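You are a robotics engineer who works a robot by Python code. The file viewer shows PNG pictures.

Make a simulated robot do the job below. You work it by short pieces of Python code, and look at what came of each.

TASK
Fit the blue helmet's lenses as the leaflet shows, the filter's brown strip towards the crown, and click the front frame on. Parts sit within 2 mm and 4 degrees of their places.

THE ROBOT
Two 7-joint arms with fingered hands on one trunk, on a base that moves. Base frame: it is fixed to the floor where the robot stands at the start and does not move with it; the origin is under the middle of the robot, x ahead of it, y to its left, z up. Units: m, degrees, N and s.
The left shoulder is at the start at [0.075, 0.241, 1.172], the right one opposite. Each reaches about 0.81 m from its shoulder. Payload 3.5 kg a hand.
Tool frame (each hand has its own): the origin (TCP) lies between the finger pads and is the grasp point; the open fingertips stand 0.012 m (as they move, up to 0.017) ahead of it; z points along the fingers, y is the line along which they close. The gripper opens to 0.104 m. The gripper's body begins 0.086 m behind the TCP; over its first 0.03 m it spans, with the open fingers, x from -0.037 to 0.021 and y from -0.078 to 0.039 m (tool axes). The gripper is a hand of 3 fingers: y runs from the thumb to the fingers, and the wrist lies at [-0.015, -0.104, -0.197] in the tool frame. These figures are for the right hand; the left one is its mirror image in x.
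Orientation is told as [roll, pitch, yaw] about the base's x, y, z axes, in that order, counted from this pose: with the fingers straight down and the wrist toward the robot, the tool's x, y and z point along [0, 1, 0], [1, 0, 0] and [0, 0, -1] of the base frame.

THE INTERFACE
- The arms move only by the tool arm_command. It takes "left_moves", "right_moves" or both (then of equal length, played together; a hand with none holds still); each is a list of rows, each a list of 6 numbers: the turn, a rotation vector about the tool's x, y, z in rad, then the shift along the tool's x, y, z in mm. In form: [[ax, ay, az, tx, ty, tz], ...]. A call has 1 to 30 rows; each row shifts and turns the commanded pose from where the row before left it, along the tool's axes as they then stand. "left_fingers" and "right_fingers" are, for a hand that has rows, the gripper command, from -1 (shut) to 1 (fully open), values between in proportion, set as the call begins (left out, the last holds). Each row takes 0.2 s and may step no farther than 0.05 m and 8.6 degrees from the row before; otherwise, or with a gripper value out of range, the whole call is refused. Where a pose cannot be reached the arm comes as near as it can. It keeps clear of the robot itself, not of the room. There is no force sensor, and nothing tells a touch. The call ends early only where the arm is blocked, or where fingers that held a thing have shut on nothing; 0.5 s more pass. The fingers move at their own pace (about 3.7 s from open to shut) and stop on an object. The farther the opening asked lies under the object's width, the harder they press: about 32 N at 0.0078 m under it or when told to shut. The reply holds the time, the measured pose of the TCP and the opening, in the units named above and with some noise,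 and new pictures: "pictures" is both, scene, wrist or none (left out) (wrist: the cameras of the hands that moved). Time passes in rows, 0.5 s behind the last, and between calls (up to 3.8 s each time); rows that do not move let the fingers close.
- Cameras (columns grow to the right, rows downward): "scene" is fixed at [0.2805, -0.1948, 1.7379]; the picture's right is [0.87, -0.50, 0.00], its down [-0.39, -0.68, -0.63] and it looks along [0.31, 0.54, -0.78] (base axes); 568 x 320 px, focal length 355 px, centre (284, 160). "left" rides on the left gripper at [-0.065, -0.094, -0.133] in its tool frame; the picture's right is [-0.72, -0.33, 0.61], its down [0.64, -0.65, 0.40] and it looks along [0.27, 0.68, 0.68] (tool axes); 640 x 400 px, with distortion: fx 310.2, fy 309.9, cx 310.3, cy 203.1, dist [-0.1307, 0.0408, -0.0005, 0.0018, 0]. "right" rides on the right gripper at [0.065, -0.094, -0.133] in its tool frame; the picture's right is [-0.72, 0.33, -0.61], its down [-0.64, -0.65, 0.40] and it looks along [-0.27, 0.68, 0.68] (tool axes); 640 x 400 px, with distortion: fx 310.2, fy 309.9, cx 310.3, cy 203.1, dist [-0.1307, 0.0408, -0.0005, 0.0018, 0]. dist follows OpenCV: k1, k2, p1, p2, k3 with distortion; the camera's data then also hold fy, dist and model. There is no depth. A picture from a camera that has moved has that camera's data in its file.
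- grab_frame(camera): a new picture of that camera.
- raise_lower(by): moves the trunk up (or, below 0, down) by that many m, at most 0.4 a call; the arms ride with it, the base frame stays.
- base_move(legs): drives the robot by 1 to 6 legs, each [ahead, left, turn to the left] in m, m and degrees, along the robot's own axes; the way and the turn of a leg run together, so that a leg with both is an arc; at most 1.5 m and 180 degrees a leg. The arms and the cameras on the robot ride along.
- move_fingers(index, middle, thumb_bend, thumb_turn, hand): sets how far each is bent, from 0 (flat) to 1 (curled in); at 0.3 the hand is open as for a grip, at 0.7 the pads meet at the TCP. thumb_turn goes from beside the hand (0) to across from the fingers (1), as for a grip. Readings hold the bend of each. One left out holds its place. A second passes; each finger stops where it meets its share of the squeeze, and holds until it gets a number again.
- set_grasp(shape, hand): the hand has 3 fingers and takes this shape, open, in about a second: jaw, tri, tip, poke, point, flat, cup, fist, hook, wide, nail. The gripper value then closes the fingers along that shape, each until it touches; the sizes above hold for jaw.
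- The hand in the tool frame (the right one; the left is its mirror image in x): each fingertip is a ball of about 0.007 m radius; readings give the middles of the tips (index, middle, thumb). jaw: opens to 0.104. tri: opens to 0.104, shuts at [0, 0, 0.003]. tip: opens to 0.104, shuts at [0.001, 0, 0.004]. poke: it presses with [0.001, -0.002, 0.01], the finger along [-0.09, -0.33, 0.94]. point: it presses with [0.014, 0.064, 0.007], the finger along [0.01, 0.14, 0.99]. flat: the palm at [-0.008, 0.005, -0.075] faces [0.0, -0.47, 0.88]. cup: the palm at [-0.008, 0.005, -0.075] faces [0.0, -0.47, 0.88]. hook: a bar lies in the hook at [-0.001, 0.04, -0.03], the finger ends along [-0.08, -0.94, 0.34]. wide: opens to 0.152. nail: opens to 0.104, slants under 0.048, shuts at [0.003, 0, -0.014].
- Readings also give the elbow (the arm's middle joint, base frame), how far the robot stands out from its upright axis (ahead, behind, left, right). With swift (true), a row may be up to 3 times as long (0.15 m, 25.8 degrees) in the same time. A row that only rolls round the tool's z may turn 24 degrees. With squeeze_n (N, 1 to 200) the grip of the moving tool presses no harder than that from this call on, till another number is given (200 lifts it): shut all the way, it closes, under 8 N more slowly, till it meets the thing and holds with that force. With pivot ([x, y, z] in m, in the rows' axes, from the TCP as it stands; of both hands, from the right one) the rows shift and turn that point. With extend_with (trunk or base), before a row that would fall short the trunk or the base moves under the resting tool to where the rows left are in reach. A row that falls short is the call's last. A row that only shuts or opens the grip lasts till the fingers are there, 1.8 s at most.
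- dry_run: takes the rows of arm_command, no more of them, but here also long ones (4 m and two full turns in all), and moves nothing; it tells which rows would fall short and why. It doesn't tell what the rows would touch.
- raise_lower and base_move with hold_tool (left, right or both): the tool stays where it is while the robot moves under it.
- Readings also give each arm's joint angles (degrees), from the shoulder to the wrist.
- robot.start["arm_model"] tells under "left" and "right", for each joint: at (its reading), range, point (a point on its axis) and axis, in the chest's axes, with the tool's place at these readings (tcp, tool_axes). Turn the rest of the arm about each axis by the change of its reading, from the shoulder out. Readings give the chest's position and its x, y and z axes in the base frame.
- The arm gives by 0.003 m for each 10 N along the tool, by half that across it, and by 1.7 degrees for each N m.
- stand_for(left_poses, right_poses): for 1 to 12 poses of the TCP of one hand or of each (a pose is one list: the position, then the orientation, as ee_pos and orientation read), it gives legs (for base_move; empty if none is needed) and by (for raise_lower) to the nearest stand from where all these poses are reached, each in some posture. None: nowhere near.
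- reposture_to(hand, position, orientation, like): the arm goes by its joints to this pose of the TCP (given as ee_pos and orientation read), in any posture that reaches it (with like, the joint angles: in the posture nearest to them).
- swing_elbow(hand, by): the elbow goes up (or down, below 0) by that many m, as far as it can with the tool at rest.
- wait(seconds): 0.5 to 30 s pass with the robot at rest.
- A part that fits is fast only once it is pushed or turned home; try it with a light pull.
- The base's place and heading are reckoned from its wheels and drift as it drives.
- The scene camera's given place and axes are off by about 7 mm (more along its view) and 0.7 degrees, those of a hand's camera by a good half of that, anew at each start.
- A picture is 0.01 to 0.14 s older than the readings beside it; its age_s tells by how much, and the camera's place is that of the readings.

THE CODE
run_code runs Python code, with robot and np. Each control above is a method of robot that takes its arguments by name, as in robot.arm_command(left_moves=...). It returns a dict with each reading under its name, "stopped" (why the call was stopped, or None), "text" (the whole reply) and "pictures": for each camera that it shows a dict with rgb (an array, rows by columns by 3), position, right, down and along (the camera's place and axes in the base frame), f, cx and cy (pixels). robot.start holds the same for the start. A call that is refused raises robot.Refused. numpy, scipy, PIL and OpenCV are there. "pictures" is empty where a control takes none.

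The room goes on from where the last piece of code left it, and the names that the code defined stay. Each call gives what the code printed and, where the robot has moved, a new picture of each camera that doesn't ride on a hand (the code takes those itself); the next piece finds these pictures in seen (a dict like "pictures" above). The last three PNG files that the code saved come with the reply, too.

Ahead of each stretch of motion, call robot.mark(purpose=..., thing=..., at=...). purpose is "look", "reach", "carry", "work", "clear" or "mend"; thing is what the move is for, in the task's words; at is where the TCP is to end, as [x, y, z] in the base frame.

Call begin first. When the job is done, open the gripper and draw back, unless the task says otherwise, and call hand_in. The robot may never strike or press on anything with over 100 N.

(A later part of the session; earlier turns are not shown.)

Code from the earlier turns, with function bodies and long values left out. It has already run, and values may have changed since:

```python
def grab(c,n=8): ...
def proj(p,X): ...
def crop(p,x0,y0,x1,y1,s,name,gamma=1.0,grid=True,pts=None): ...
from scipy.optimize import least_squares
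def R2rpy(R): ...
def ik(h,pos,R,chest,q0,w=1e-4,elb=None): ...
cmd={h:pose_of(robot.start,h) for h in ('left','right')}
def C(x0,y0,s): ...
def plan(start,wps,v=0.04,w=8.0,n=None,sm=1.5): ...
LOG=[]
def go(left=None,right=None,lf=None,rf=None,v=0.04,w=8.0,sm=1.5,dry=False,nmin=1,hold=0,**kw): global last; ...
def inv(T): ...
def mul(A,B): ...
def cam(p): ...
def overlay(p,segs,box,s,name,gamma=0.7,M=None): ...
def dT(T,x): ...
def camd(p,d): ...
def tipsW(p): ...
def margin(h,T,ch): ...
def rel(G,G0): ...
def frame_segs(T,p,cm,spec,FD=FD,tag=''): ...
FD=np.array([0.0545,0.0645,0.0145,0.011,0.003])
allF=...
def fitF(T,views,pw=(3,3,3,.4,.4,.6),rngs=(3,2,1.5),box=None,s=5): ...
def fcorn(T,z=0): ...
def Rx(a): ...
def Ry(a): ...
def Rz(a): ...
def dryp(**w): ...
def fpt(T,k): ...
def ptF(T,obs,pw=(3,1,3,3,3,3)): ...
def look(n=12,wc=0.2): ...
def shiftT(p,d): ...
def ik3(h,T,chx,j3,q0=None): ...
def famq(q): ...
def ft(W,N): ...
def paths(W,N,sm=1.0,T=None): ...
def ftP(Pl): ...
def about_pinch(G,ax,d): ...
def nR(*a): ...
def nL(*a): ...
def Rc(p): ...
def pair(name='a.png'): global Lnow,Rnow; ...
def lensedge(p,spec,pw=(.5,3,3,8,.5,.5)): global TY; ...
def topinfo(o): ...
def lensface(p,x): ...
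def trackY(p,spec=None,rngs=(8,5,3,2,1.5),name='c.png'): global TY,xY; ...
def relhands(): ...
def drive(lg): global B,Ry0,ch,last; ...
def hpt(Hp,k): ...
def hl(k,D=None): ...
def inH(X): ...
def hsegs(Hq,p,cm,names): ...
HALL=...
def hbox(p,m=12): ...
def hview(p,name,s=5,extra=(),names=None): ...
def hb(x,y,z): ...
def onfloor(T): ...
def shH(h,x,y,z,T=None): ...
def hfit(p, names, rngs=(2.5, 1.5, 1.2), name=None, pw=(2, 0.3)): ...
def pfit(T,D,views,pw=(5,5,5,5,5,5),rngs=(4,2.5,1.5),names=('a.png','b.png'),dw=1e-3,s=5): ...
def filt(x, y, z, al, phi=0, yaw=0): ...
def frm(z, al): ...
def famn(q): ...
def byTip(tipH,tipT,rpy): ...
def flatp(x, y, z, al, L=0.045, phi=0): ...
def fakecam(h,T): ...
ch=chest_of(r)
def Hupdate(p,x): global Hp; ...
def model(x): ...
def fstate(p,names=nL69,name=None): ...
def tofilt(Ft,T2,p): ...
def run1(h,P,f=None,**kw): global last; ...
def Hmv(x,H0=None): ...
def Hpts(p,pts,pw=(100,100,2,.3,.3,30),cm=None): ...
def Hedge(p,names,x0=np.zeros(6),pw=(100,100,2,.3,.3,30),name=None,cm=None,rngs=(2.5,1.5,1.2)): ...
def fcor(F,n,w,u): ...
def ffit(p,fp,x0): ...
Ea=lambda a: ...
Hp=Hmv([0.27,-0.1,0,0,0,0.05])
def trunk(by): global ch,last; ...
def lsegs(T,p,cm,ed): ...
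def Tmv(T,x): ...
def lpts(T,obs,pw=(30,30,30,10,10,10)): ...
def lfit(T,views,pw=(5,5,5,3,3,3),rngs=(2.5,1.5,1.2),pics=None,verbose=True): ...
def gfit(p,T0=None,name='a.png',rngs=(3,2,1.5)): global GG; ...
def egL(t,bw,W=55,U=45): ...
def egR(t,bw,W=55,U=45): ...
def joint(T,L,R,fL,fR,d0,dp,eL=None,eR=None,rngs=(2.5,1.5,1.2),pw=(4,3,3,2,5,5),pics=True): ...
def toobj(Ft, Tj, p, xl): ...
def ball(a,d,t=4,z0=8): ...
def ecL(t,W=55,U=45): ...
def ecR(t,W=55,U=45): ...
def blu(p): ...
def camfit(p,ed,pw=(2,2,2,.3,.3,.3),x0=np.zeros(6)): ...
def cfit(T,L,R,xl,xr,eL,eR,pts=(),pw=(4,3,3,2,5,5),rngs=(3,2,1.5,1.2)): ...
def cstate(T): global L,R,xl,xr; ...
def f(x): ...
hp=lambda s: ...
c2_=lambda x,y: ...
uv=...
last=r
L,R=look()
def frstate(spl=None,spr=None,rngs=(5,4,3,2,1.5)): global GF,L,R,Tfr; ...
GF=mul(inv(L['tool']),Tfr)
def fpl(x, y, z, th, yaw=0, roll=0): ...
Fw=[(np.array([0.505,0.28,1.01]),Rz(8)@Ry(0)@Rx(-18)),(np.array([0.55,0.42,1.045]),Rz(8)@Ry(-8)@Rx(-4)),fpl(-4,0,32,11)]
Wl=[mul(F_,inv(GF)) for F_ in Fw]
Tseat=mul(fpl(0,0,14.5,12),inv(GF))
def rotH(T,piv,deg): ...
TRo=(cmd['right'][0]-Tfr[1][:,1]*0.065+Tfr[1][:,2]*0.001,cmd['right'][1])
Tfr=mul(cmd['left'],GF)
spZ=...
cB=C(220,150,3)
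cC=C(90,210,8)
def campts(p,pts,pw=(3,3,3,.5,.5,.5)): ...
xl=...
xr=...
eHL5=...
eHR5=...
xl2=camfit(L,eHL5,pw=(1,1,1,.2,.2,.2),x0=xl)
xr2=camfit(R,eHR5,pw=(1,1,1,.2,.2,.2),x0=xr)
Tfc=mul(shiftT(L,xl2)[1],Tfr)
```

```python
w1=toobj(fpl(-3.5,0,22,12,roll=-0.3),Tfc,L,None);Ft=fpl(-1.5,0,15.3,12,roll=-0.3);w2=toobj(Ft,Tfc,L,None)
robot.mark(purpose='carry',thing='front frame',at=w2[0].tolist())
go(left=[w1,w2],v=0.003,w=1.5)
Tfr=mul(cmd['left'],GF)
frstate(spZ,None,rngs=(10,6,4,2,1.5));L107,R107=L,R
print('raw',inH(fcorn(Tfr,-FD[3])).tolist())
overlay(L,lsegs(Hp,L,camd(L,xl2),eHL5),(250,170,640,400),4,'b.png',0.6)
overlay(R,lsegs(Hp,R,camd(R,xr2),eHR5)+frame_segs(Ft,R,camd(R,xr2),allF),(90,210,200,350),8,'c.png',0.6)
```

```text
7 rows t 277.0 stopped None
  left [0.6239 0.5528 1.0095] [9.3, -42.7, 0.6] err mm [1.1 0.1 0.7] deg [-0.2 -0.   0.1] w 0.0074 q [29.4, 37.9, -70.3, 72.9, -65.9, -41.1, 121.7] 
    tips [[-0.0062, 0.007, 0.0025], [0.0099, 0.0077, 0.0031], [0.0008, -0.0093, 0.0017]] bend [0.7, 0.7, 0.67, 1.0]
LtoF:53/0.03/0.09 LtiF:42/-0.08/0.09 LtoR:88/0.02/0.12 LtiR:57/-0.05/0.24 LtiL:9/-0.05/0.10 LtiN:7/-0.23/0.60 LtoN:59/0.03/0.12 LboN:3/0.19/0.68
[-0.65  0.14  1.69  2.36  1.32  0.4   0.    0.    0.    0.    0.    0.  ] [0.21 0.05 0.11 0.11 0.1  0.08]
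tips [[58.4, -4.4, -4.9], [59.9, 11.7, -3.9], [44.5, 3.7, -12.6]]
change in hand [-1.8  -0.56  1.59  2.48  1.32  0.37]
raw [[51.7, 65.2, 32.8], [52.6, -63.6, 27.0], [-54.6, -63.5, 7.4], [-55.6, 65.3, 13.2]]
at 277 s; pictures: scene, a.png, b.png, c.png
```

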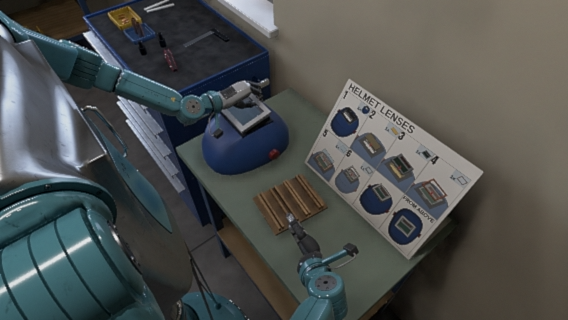

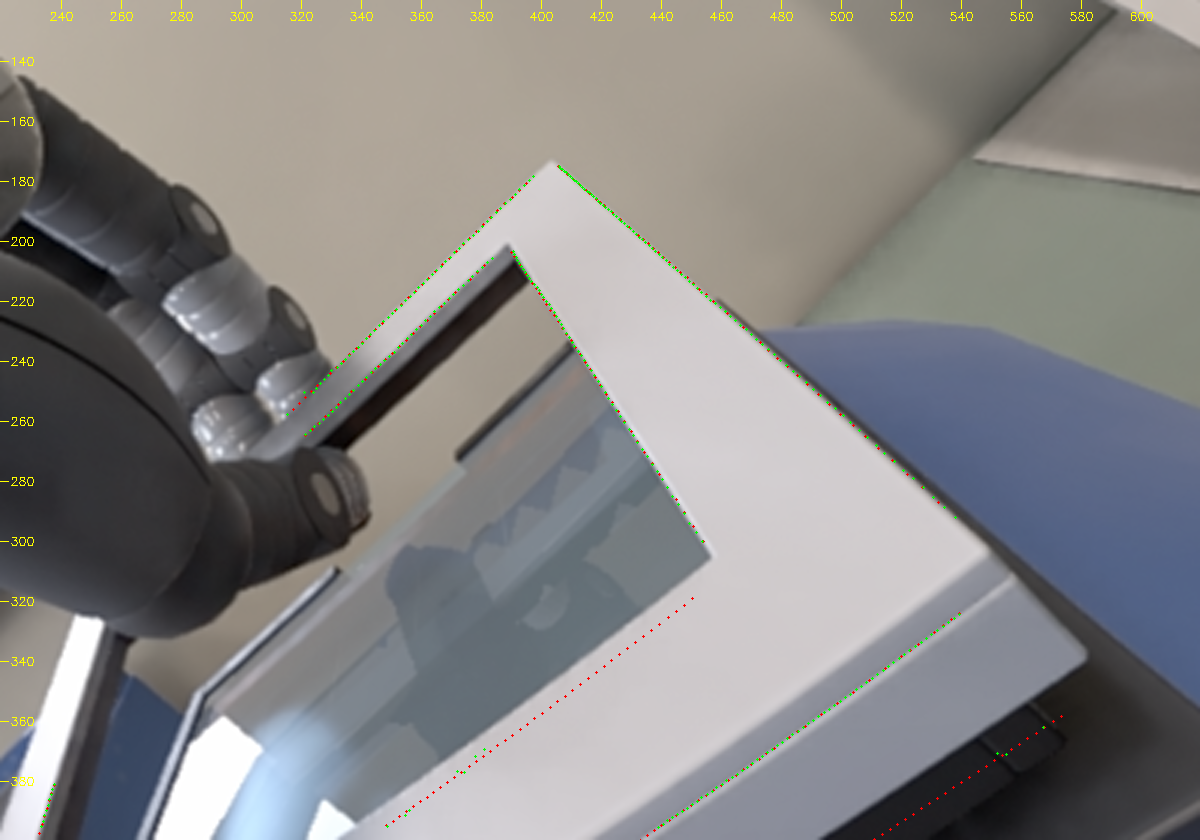

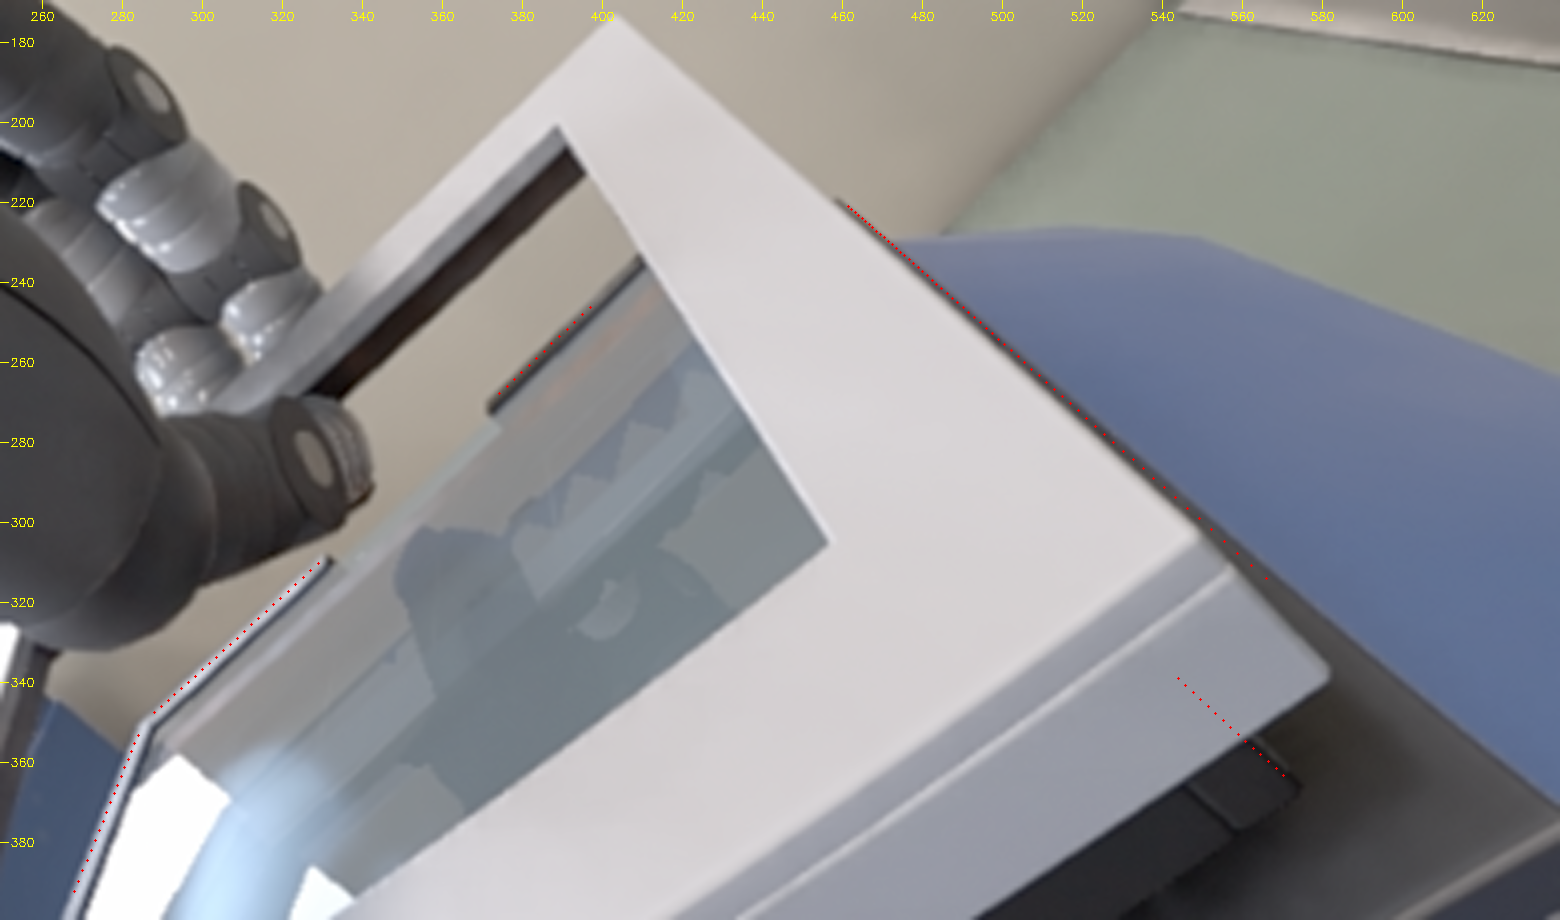

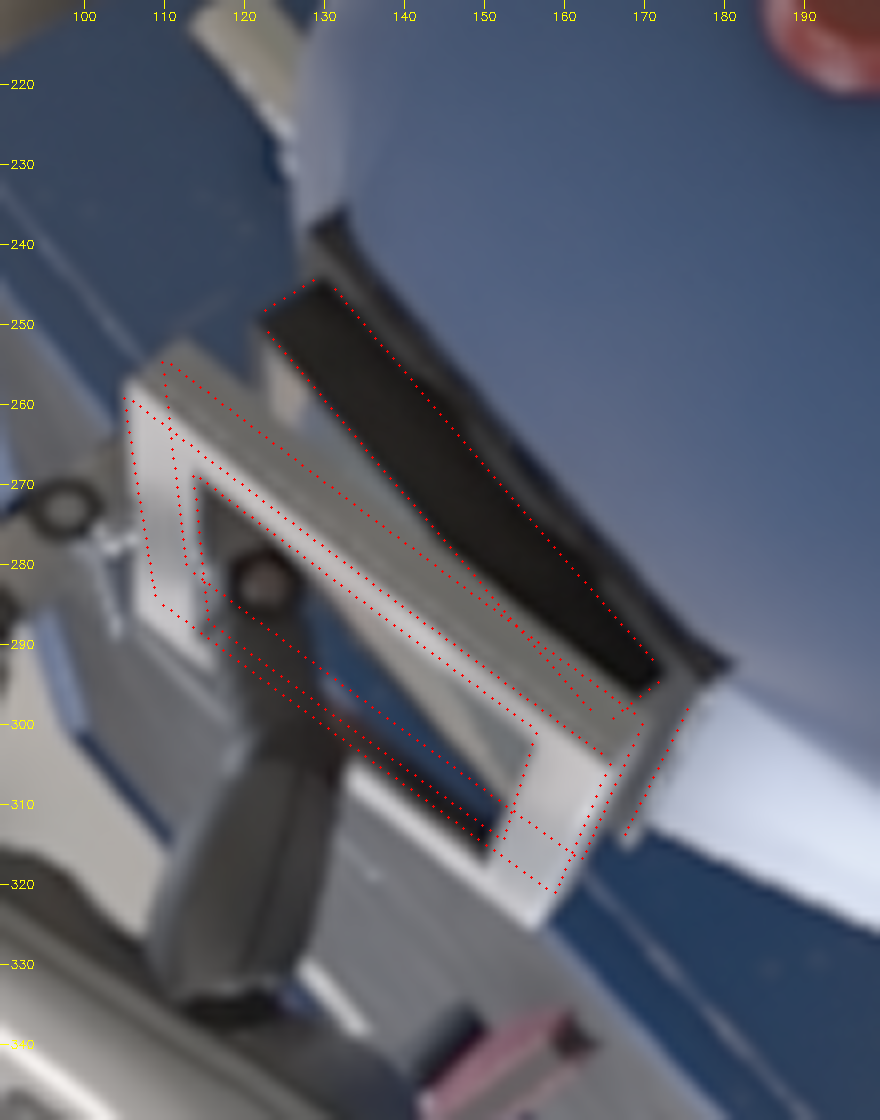

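```python
cB=C(250,170,4)
Tfr=ptF(Tfr,[(L,'FRo',cB(616,13)),(L,'FRi',cB(557,124)),(L,'NRi',cB(831,542)),(L,'NRo',cB(1197,533)),(L,'NRb',cB(1333,673))],pw=(10,10,10,10,10,10))
spZ=[('to','F',0.03,0.5),('ti','F',0.03,0.45),('to','R',0.05,0.95),('ti','R',0.05,0.6),('ti','L',0.45,0.8),('ti','N',0.62,0.97),('to','N',0.72,0.97),('bo','N',0.77,0.97)]
Tfr=fitF(Tfr,[(L,spZ)],pw=(3,3,3,4,4,4),rngs=(4,3,2,1.5),box=(220,120,620,400),s=3)
xl=campts(L,[((-49.9,-60,0),cB(1303,788)),((49.9,-16.2,14.1),cB(486,404)),((49.9,16.2,14.1),cB(327,554)),((56.7,-66.8,0),cB(837,198)),((49.9,60,14.1),cB(139,722)),((-56.7,-66.8,0),cB(1560,818))])
eHL6=eHL5[:4]+[((-49.9,-60,0.5),(-49.9,-60,4)),((-56.7,-64,0),(-56.7,-56,0))]
for x_ in (xl,camfit(L,eHL6,pw=(1,1,1,.2,.2,.2),x0=xl)): print('left',inH(fcorn(mul(shiftT(L,x_)[1],Tfr),-FD[3])).tolist())
Tfc=mul(shiftT(L,x_)[1],Tfr)
overlay(R,lsegs(Hp,R,camd(R,xr2),eHR5)+frame_segs(Tfc,R,camd(R,xr2),allF),(90,210,200,350),8,'c.png',0.6)
S=grab('scene',24);crop(S,210,85,280,145,16,'b.png',0.6)
```

```text
pt [ 2.29 -0.06 -0.73 -0.31  0.57 -0.18] [-0.  -0.1  0.1  0.  -0.1  0.2  0.2 -0.1 -0.1 -0. ]
LtoF:51/-0.10/0.10 LtiF:42/0.20/0.10 LtoR:83/-0.00/0.10 LtiR:41/0.10/0.10 LtiL:11/0.02/0.00 LtiN:67/0.19/0.00 LtoN:66/-0.25/0.05 LboN:39/0.11/0.00
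[-0.38  0.06  0.6   0.46 -0.06  0.11  0.    0.    0.    0.    0.    0.  ] [0.18 0.05 0.08 0.09 0.08 0.09]
tips [[56.5, -4.3, -4.3], [58.0, 11.7, -3.3], [42.7, 3.7, -12.1]]
left pts [ 1.59  0.09 -0.69 -0.1  -0.46 -0.88] [ 0.6  0.5  0.7 -0.1  0.2 -0.3 -0.4 -0.6 -0.5  0.7 -0.4 -0.2]
0:27/0.13/0.18 1:2/-0.68/0.00 2:20/-0.38/0.13 3:49/-0.16/0.29 4:8/-0.03/0.11 5:12/0.01/0.02
left [ 0.7   0.36 -1.2   0.48 -0.27 -1.01]
left [[52.6, 64.7, 31.0], [54.3, -64.2, 26.7], [-52.9, -65.0, 7.1], [-54.6, 64.0, 11.5]]
left [[53.3, 63.8, 32.2], [53.8, -65.2, 27.9], [-53.3, -64.9, 7.9], [-53.8, 64.0, 12.1]]
at 277 s; pictures: a.png, c.png, b.png
```

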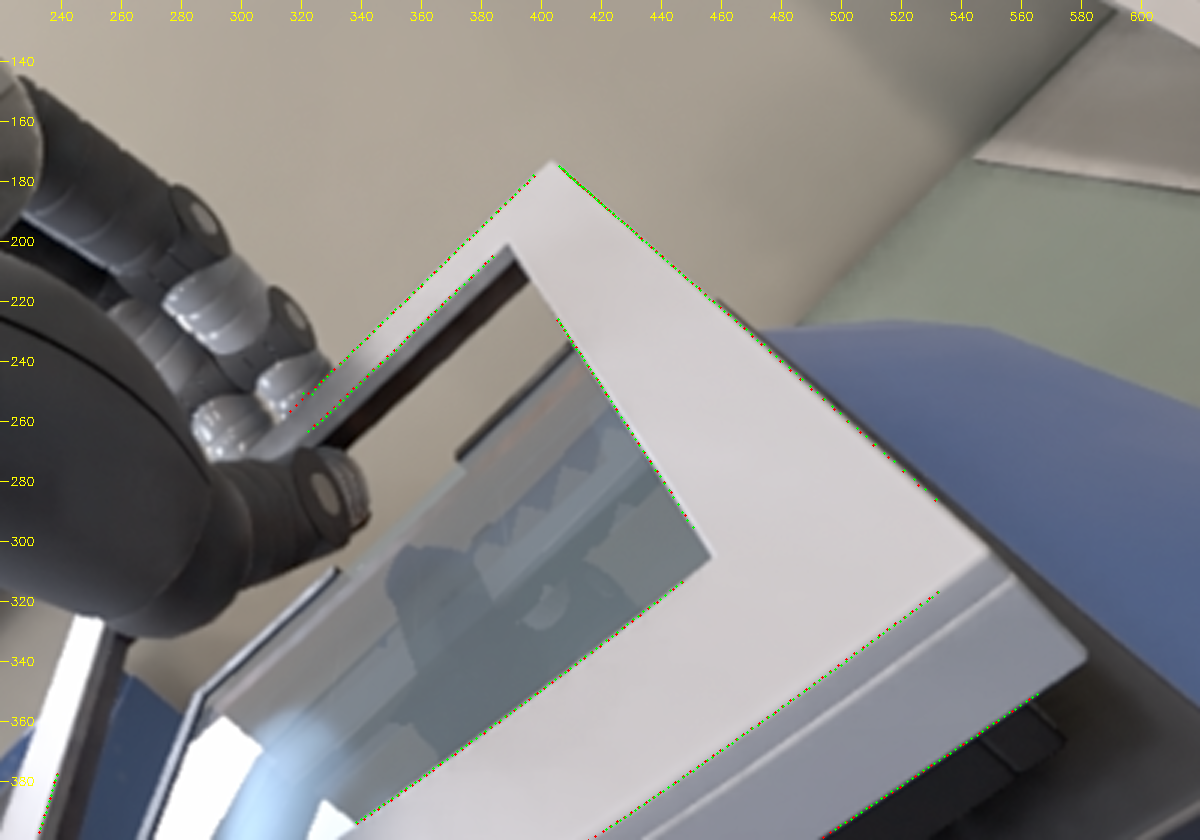

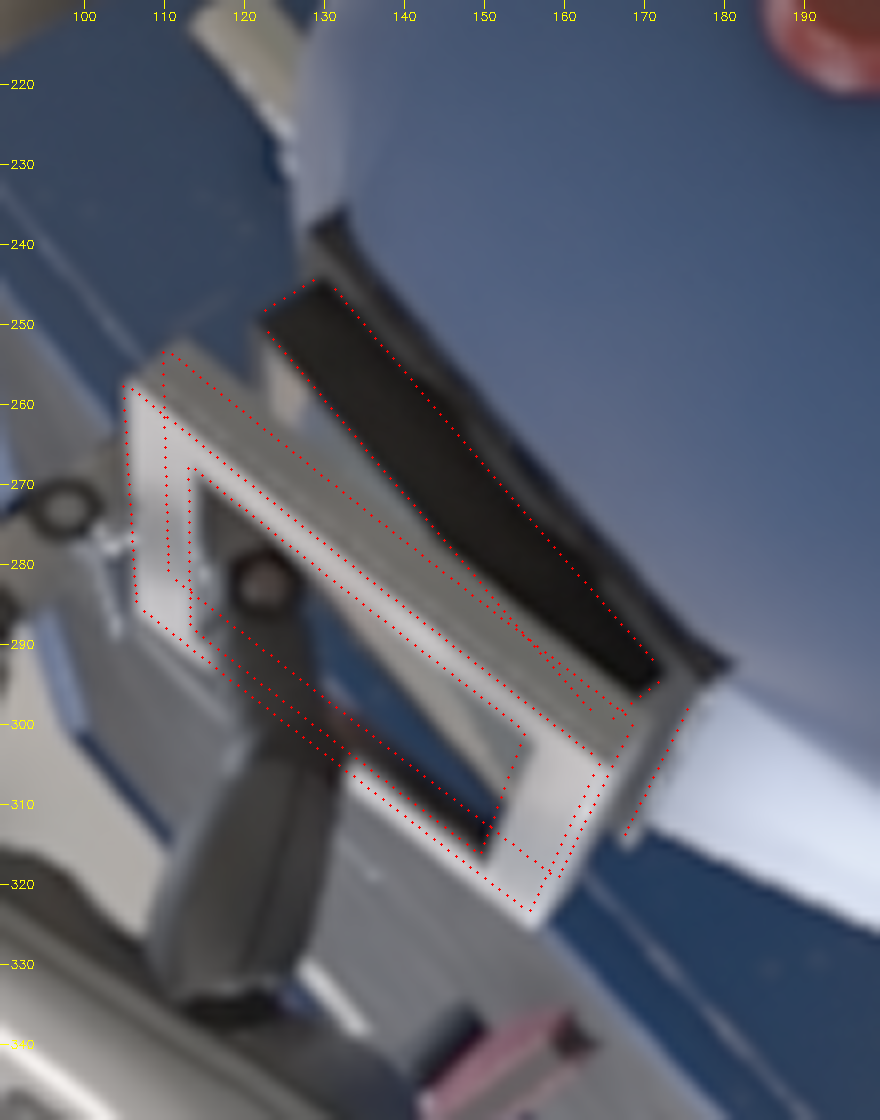

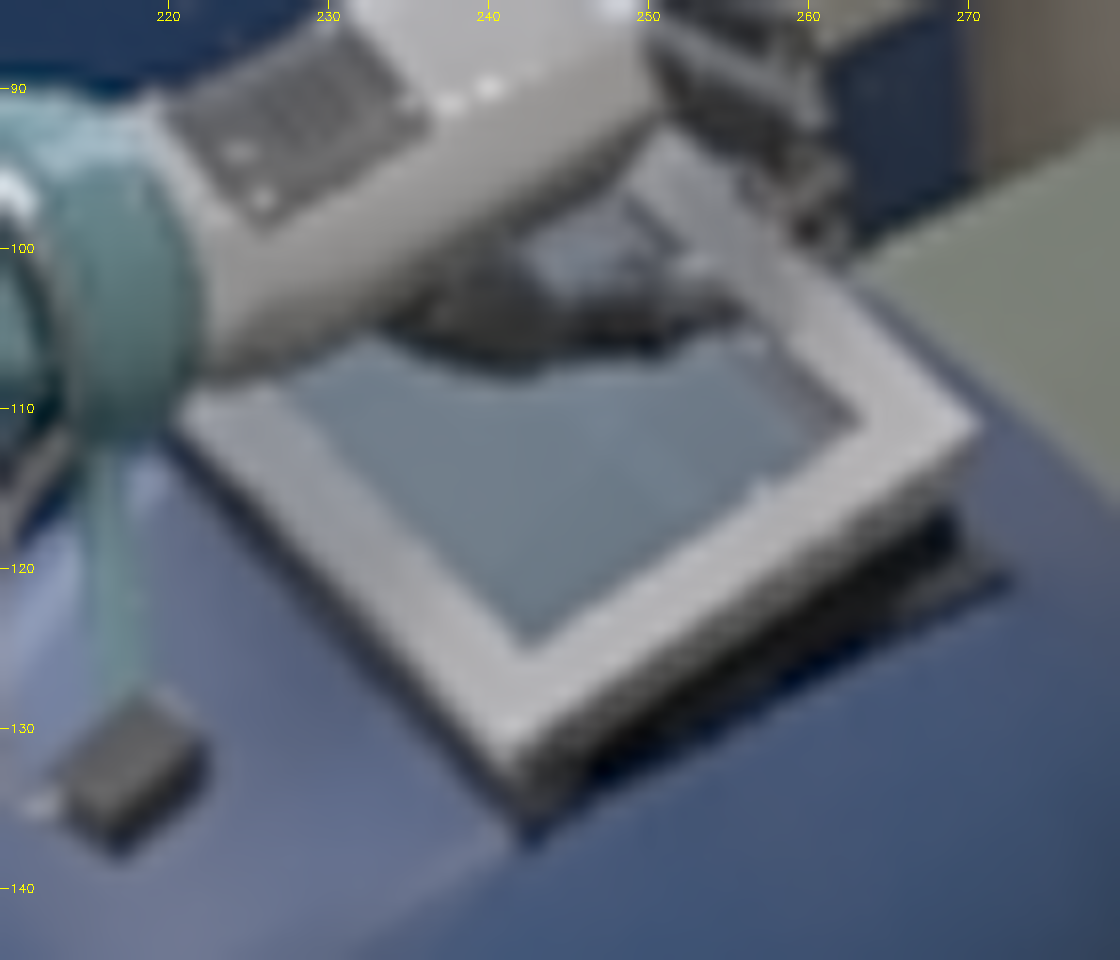

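```python
import inspect
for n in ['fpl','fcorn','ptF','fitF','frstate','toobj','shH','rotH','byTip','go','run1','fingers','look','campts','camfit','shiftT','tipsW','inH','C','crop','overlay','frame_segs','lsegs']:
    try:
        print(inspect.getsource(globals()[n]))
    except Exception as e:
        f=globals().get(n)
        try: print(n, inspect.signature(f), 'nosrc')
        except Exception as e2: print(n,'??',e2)
```

```text
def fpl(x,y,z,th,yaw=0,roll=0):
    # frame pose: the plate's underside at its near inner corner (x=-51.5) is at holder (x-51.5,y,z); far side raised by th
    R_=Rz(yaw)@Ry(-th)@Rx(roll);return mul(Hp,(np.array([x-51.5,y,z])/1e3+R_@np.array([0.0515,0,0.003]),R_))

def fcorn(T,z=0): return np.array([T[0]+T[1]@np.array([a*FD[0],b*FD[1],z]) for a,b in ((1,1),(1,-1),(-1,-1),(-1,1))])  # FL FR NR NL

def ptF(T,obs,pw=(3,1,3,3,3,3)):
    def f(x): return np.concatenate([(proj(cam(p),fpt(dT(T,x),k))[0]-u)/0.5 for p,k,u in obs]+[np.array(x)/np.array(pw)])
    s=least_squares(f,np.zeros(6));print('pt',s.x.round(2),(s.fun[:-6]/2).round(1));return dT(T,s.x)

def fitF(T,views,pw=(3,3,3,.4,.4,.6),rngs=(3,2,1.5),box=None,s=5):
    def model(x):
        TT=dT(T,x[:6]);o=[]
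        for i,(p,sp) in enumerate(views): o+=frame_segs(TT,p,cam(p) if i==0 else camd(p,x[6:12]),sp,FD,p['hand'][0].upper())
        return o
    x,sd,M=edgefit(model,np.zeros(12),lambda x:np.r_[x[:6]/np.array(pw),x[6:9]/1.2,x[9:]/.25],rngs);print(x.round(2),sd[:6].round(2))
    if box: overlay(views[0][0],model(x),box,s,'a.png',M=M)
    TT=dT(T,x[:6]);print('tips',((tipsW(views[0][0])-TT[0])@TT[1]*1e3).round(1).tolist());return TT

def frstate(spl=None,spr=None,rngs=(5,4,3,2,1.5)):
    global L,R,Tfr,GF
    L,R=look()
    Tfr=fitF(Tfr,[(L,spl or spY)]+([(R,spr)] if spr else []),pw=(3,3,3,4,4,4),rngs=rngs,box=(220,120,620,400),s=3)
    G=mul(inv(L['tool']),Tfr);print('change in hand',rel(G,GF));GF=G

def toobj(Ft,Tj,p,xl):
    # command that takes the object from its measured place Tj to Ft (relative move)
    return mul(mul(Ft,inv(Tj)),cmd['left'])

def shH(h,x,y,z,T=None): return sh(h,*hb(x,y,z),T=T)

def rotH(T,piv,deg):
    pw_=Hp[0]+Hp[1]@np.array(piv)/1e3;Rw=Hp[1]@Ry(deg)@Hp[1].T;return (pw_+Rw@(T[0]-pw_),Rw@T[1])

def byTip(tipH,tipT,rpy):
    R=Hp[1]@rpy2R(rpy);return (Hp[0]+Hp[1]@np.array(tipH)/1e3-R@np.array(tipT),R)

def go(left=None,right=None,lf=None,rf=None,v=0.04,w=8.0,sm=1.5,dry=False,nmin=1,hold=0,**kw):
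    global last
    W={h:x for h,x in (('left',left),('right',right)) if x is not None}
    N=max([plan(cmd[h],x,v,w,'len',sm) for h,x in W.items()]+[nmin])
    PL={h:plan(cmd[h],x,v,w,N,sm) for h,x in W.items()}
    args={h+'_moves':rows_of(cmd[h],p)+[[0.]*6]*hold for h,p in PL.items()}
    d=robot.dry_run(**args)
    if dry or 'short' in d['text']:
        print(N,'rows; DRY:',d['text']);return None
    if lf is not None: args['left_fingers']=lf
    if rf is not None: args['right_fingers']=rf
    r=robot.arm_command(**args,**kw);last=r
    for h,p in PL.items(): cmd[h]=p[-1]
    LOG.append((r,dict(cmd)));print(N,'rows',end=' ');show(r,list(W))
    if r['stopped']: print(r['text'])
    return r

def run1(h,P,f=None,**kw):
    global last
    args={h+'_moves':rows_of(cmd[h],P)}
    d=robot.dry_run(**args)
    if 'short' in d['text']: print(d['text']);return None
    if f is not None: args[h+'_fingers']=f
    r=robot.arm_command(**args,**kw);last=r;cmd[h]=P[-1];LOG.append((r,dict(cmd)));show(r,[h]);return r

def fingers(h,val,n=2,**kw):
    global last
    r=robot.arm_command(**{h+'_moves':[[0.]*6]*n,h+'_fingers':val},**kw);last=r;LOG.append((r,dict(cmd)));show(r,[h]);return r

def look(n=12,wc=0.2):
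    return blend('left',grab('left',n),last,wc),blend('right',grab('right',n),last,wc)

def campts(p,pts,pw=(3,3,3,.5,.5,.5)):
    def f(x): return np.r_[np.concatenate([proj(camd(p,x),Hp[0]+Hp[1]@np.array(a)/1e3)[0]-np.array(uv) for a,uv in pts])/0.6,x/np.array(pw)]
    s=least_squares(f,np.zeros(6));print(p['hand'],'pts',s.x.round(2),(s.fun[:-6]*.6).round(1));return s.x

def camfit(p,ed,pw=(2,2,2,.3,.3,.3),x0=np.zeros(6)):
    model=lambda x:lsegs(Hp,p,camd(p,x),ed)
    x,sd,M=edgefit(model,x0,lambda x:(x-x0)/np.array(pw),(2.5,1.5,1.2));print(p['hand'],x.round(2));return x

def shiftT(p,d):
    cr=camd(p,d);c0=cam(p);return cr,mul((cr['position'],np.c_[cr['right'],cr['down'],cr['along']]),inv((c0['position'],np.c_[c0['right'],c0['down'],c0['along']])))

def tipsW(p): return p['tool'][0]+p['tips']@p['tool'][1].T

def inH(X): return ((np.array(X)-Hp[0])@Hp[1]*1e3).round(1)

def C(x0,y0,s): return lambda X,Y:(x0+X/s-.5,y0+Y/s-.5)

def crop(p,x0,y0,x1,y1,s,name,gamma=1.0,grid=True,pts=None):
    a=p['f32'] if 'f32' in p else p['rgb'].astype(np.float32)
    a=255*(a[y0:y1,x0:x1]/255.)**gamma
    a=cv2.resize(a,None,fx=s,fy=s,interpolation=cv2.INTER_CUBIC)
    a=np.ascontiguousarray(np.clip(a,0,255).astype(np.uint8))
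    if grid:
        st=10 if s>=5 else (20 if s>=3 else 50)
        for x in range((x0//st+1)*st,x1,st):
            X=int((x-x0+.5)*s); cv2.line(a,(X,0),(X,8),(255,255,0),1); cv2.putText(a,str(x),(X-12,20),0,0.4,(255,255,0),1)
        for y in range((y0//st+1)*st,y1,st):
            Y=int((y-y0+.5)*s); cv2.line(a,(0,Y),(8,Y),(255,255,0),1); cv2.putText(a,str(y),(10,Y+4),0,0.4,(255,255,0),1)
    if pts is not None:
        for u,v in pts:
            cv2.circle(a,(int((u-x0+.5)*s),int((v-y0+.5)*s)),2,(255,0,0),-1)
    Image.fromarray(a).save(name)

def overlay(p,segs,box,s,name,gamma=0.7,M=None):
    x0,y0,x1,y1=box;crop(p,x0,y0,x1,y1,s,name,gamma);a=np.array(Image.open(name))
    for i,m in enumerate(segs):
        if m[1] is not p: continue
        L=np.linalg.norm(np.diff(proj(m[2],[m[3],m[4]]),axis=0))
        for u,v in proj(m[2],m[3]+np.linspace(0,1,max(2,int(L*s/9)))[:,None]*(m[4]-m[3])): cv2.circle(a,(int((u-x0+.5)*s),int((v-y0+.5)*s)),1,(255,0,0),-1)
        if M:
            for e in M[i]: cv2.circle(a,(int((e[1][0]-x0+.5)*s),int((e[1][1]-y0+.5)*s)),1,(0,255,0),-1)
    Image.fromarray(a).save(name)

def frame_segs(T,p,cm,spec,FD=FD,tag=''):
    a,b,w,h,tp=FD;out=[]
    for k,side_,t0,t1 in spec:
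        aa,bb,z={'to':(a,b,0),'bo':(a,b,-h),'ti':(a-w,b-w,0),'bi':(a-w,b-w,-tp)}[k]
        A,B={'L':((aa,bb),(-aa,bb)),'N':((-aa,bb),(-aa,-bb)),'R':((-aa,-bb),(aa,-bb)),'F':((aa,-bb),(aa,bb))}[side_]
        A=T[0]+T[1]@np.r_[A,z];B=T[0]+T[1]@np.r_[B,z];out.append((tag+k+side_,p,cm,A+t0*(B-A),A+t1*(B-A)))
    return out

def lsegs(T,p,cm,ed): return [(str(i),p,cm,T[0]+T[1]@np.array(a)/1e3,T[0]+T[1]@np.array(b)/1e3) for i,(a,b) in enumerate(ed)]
at 277 s; pictures: none, as the robot has not moved
```

```python
L,R=look()
crop(L,200,100,640,400,3,'a.png',0.7)
crop(R,80,200,220,360,7,'b.png',0.7)
S=grab('scene',12)
uv=proj(cam(S),Hp[0])[0];print(uv)
crop(S,int(uv[0])-70,int(uv[1])-60,int(uv[0])+70,int(uv[1])+50,8,'c.png',0.8)
print(inH(fcorn(Tfc,-FD[3])));print(inH(fcorn(Tfr,-FD[3])))
print(inH(tipsW(L)))
print(last['text'])
```

```text
Traceback (most recent call last):
  File "code230", line 5, in <module>
    uv=proj(cam(S),Hp[0])[0];print(uv)
            ~~~^^^
  File "code21", line 12, in cam
    def cam(p): return corr(p,E[CI[p['hand']]])
                                   ~^^^^^^^^
KeyError: 'hand'
at 277 s; pictures: a.png, b.png
```

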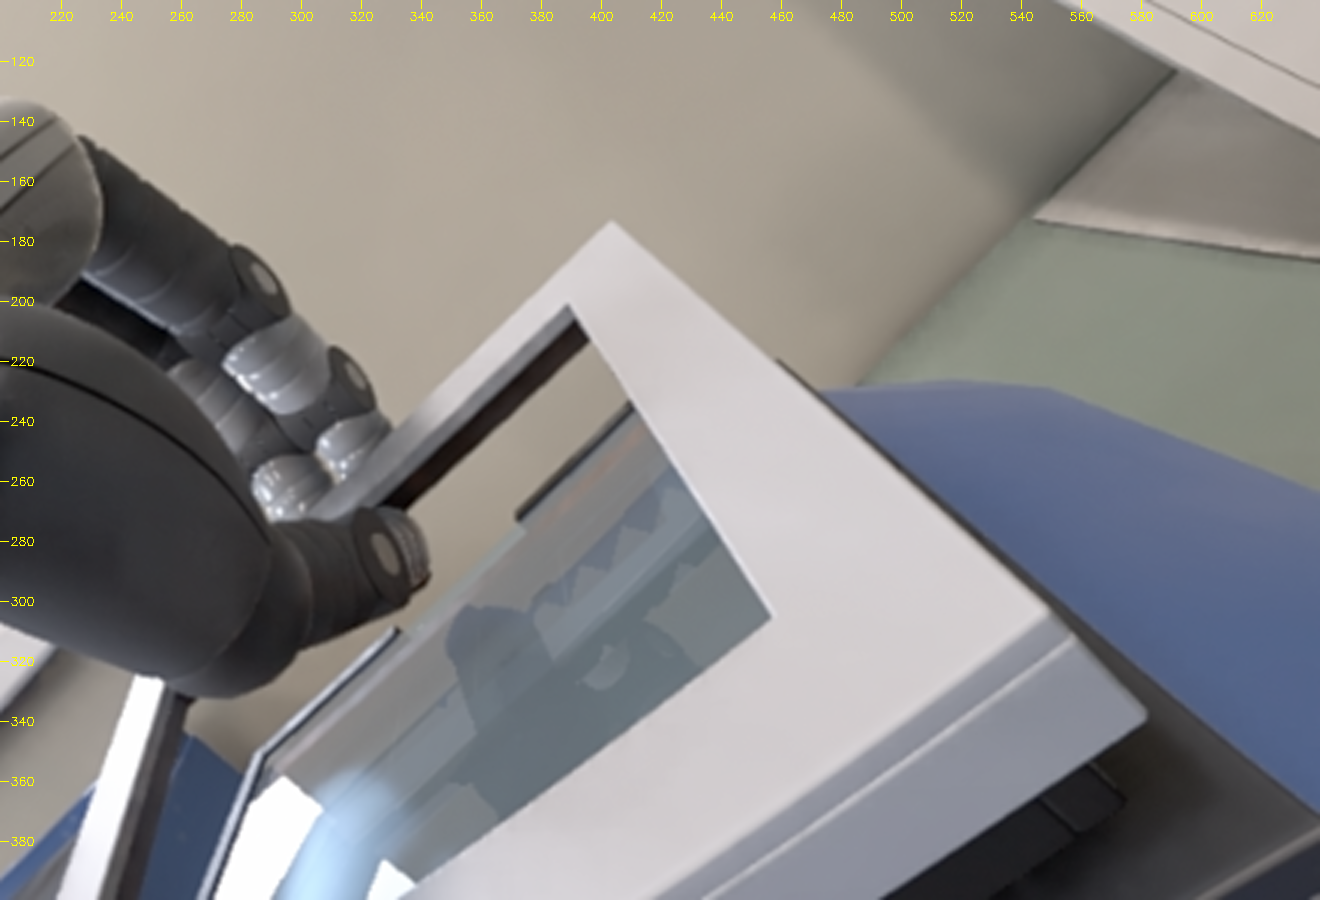

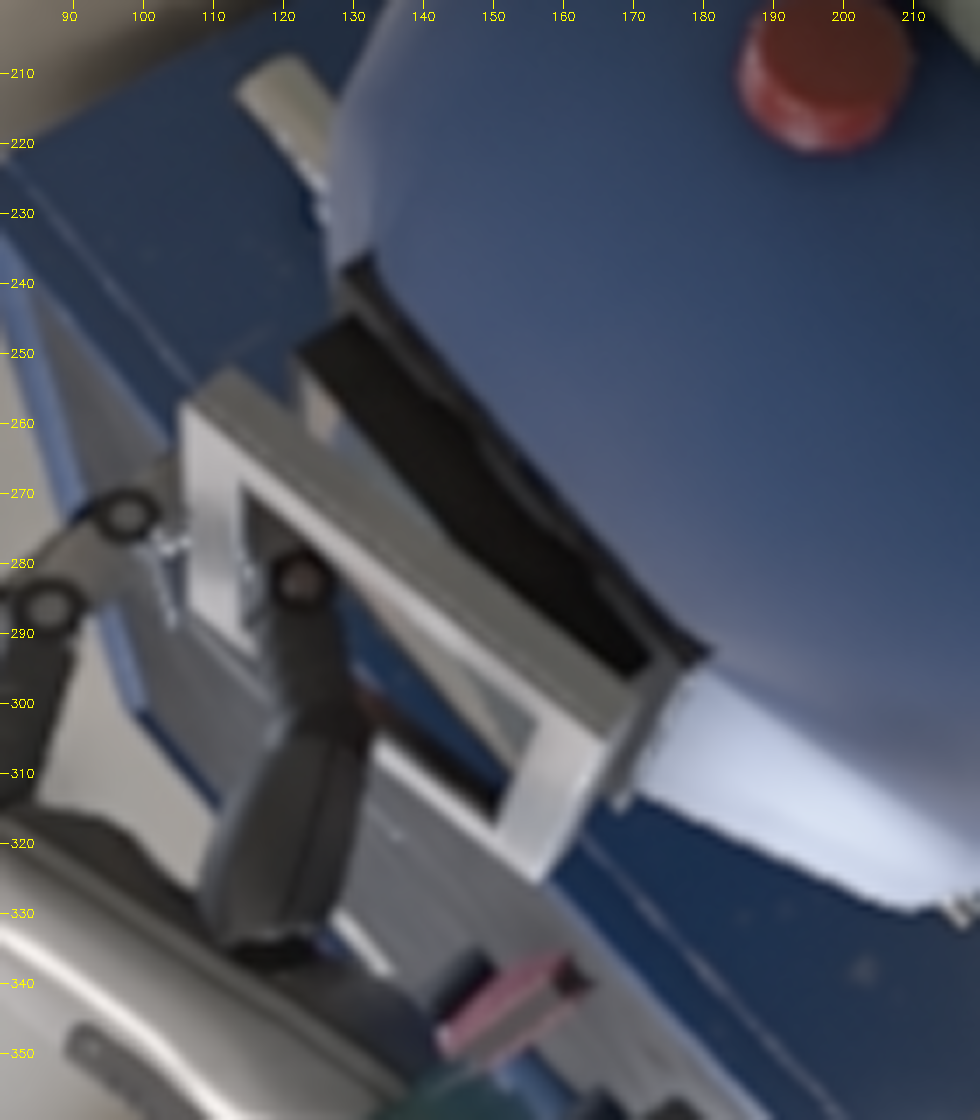

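```python
S['hand']='scene'
uv=proj(cam(S),Hp[0])[0];print(uv)
crop(S,int(uv[0])-60,max(0,int(uv[1])-50),int(uv[0])+60,int(uv[1])+50,8,'c.png',0.8)
print(inH(fcorn(Tfc,-FD[3])));print(inH(fcorn(Tfr,-FD[3])))
print(inH(tipsW(L)))
print(last['text'])
print(spZ); print(eHL5); print(eHL6); print(eHR5)
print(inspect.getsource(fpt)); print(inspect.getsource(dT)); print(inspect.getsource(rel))
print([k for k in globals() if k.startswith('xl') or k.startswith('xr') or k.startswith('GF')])
for r,c in LOG[-5:]:
    print(r['time'] if 'time' in r else None, inH(c['left'][0]))
```

```text
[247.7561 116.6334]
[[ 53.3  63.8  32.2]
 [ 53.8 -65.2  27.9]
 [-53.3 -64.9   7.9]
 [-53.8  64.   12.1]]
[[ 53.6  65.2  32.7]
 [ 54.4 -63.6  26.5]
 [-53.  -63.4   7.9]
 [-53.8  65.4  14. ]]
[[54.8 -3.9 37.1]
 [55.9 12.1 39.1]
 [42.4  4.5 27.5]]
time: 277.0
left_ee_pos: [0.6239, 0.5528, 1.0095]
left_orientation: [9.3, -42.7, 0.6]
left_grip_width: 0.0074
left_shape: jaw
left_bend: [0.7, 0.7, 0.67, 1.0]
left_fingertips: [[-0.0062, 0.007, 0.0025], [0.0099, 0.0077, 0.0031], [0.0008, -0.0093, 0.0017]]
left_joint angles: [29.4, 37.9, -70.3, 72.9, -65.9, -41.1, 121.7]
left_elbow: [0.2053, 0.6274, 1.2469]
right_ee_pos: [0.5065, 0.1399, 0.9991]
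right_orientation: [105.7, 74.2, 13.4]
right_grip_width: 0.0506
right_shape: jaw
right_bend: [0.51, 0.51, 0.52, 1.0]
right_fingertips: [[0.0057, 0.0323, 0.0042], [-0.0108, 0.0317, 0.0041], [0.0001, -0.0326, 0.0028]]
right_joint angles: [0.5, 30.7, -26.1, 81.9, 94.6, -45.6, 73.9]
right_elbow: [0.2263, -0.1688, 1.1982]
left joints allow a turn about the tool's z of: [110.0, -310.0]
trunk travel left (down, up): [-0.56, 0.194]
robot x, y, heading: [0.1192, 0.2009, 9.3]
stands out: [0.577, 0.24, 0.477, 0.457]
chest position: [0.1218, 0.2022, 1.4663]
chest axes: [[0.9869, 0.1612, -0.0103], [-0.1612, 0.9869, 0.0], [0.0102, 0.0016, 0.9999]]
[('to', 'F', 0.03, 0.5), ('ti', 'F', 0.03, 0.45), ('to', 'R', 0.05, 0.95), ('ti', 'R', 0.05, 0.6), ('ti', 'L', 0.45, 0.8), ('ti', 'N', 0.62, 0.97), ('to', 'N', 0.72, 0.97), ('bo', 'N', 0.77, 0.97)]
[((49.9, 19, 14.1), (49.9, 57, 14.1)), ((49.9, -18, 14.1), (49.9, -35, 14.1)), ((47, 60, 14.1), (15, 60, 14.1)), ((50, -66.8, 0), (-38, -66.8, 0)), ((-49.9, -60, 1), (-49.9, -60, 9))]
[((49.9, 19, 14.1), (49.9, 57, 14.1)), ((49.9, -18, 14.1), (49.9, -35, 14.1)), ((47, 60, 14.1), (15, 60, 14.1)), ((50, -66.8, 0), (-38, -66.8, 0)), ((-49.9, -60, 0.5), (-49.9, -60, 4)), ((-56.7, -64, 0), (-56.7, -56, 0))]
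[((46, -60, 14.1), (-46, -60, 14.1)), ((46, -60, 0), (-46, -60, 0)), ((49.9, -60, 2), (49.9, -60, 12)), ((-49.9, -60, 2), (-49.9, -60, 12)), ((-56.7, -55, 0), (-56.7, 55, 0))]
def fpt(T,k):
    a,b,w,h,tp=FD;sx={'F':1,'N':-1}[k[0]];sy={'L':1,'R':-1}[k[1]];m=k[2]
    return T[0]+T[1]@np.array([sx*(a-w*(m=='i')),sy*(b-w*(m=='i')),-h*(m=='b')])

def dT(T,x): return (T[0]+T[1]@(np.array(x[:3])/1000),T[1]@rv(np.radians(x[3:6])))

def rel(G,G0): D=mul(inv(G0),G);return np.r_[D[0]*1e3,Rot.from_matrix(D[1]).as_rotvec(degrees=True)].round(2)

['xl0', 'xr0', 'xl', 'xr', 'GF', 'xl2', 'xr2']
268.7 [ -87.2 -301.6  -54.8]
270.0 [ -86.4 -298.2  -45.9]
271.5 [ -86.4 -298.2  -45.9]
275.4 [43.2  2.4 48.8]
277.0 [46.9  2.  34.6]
at 277 s; pictures: c.png
```

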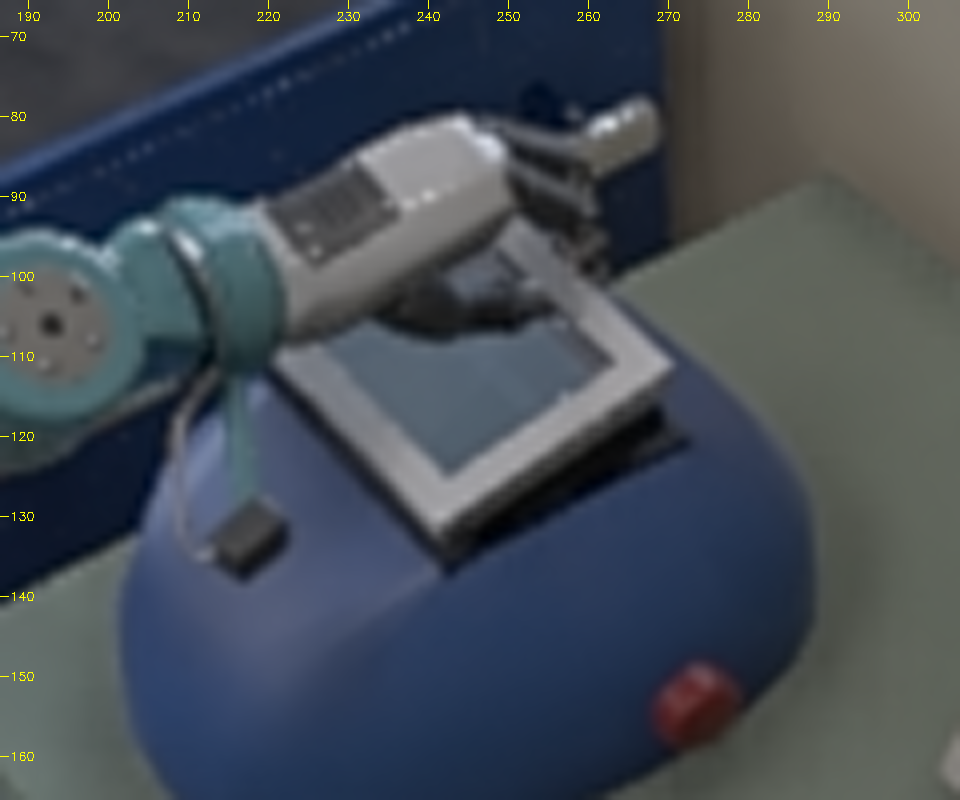

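```python
U0=fpl(-0.5,0,14.5,12);K0=mul(inv(U0),cmd['left'])
U1=fpl(-1.3,0.8,19.5,12,0,3.5)
T1=mul(U1,K0)
robot.mark(purpose="carry",thing="front frame",at=[float(v) for v in cmd['left'][0]])
go(left=[T1],nmin=3,hold=1)
L,R=look()
crop(L,200,100,640,400,3,'a.png',0.7)
crop(R,90,220,200,340,9,'b.png',0.7)
print(inH(tipsW(L)))
```

```text
3 rows t 278.1 stopped None
  left [0.6216 0.5536 1.0155] [14.1, -42.5, -2.3] err mm [-0.3  0.2  1.6] deg [-0.1 -0.3 -0.3] w 0.0074 q [29.4, 38.2, -70.2, 74.9, -63.4, -42.9, 115.4] 
    tips [[-0.0062, 0.007, 0.0025], [0.0114, 0.0061, 0.0019], [0.0008, -0.0093, 0.0017]] bend [0.7, 0.71, 0.67, 1.0]
[[53.2 -3.  41.8]
 [52.2 14.4 44.8]
 [40.8  5.9 32.6]]
at 278 s; pictures: scene, a.png, b.png
```

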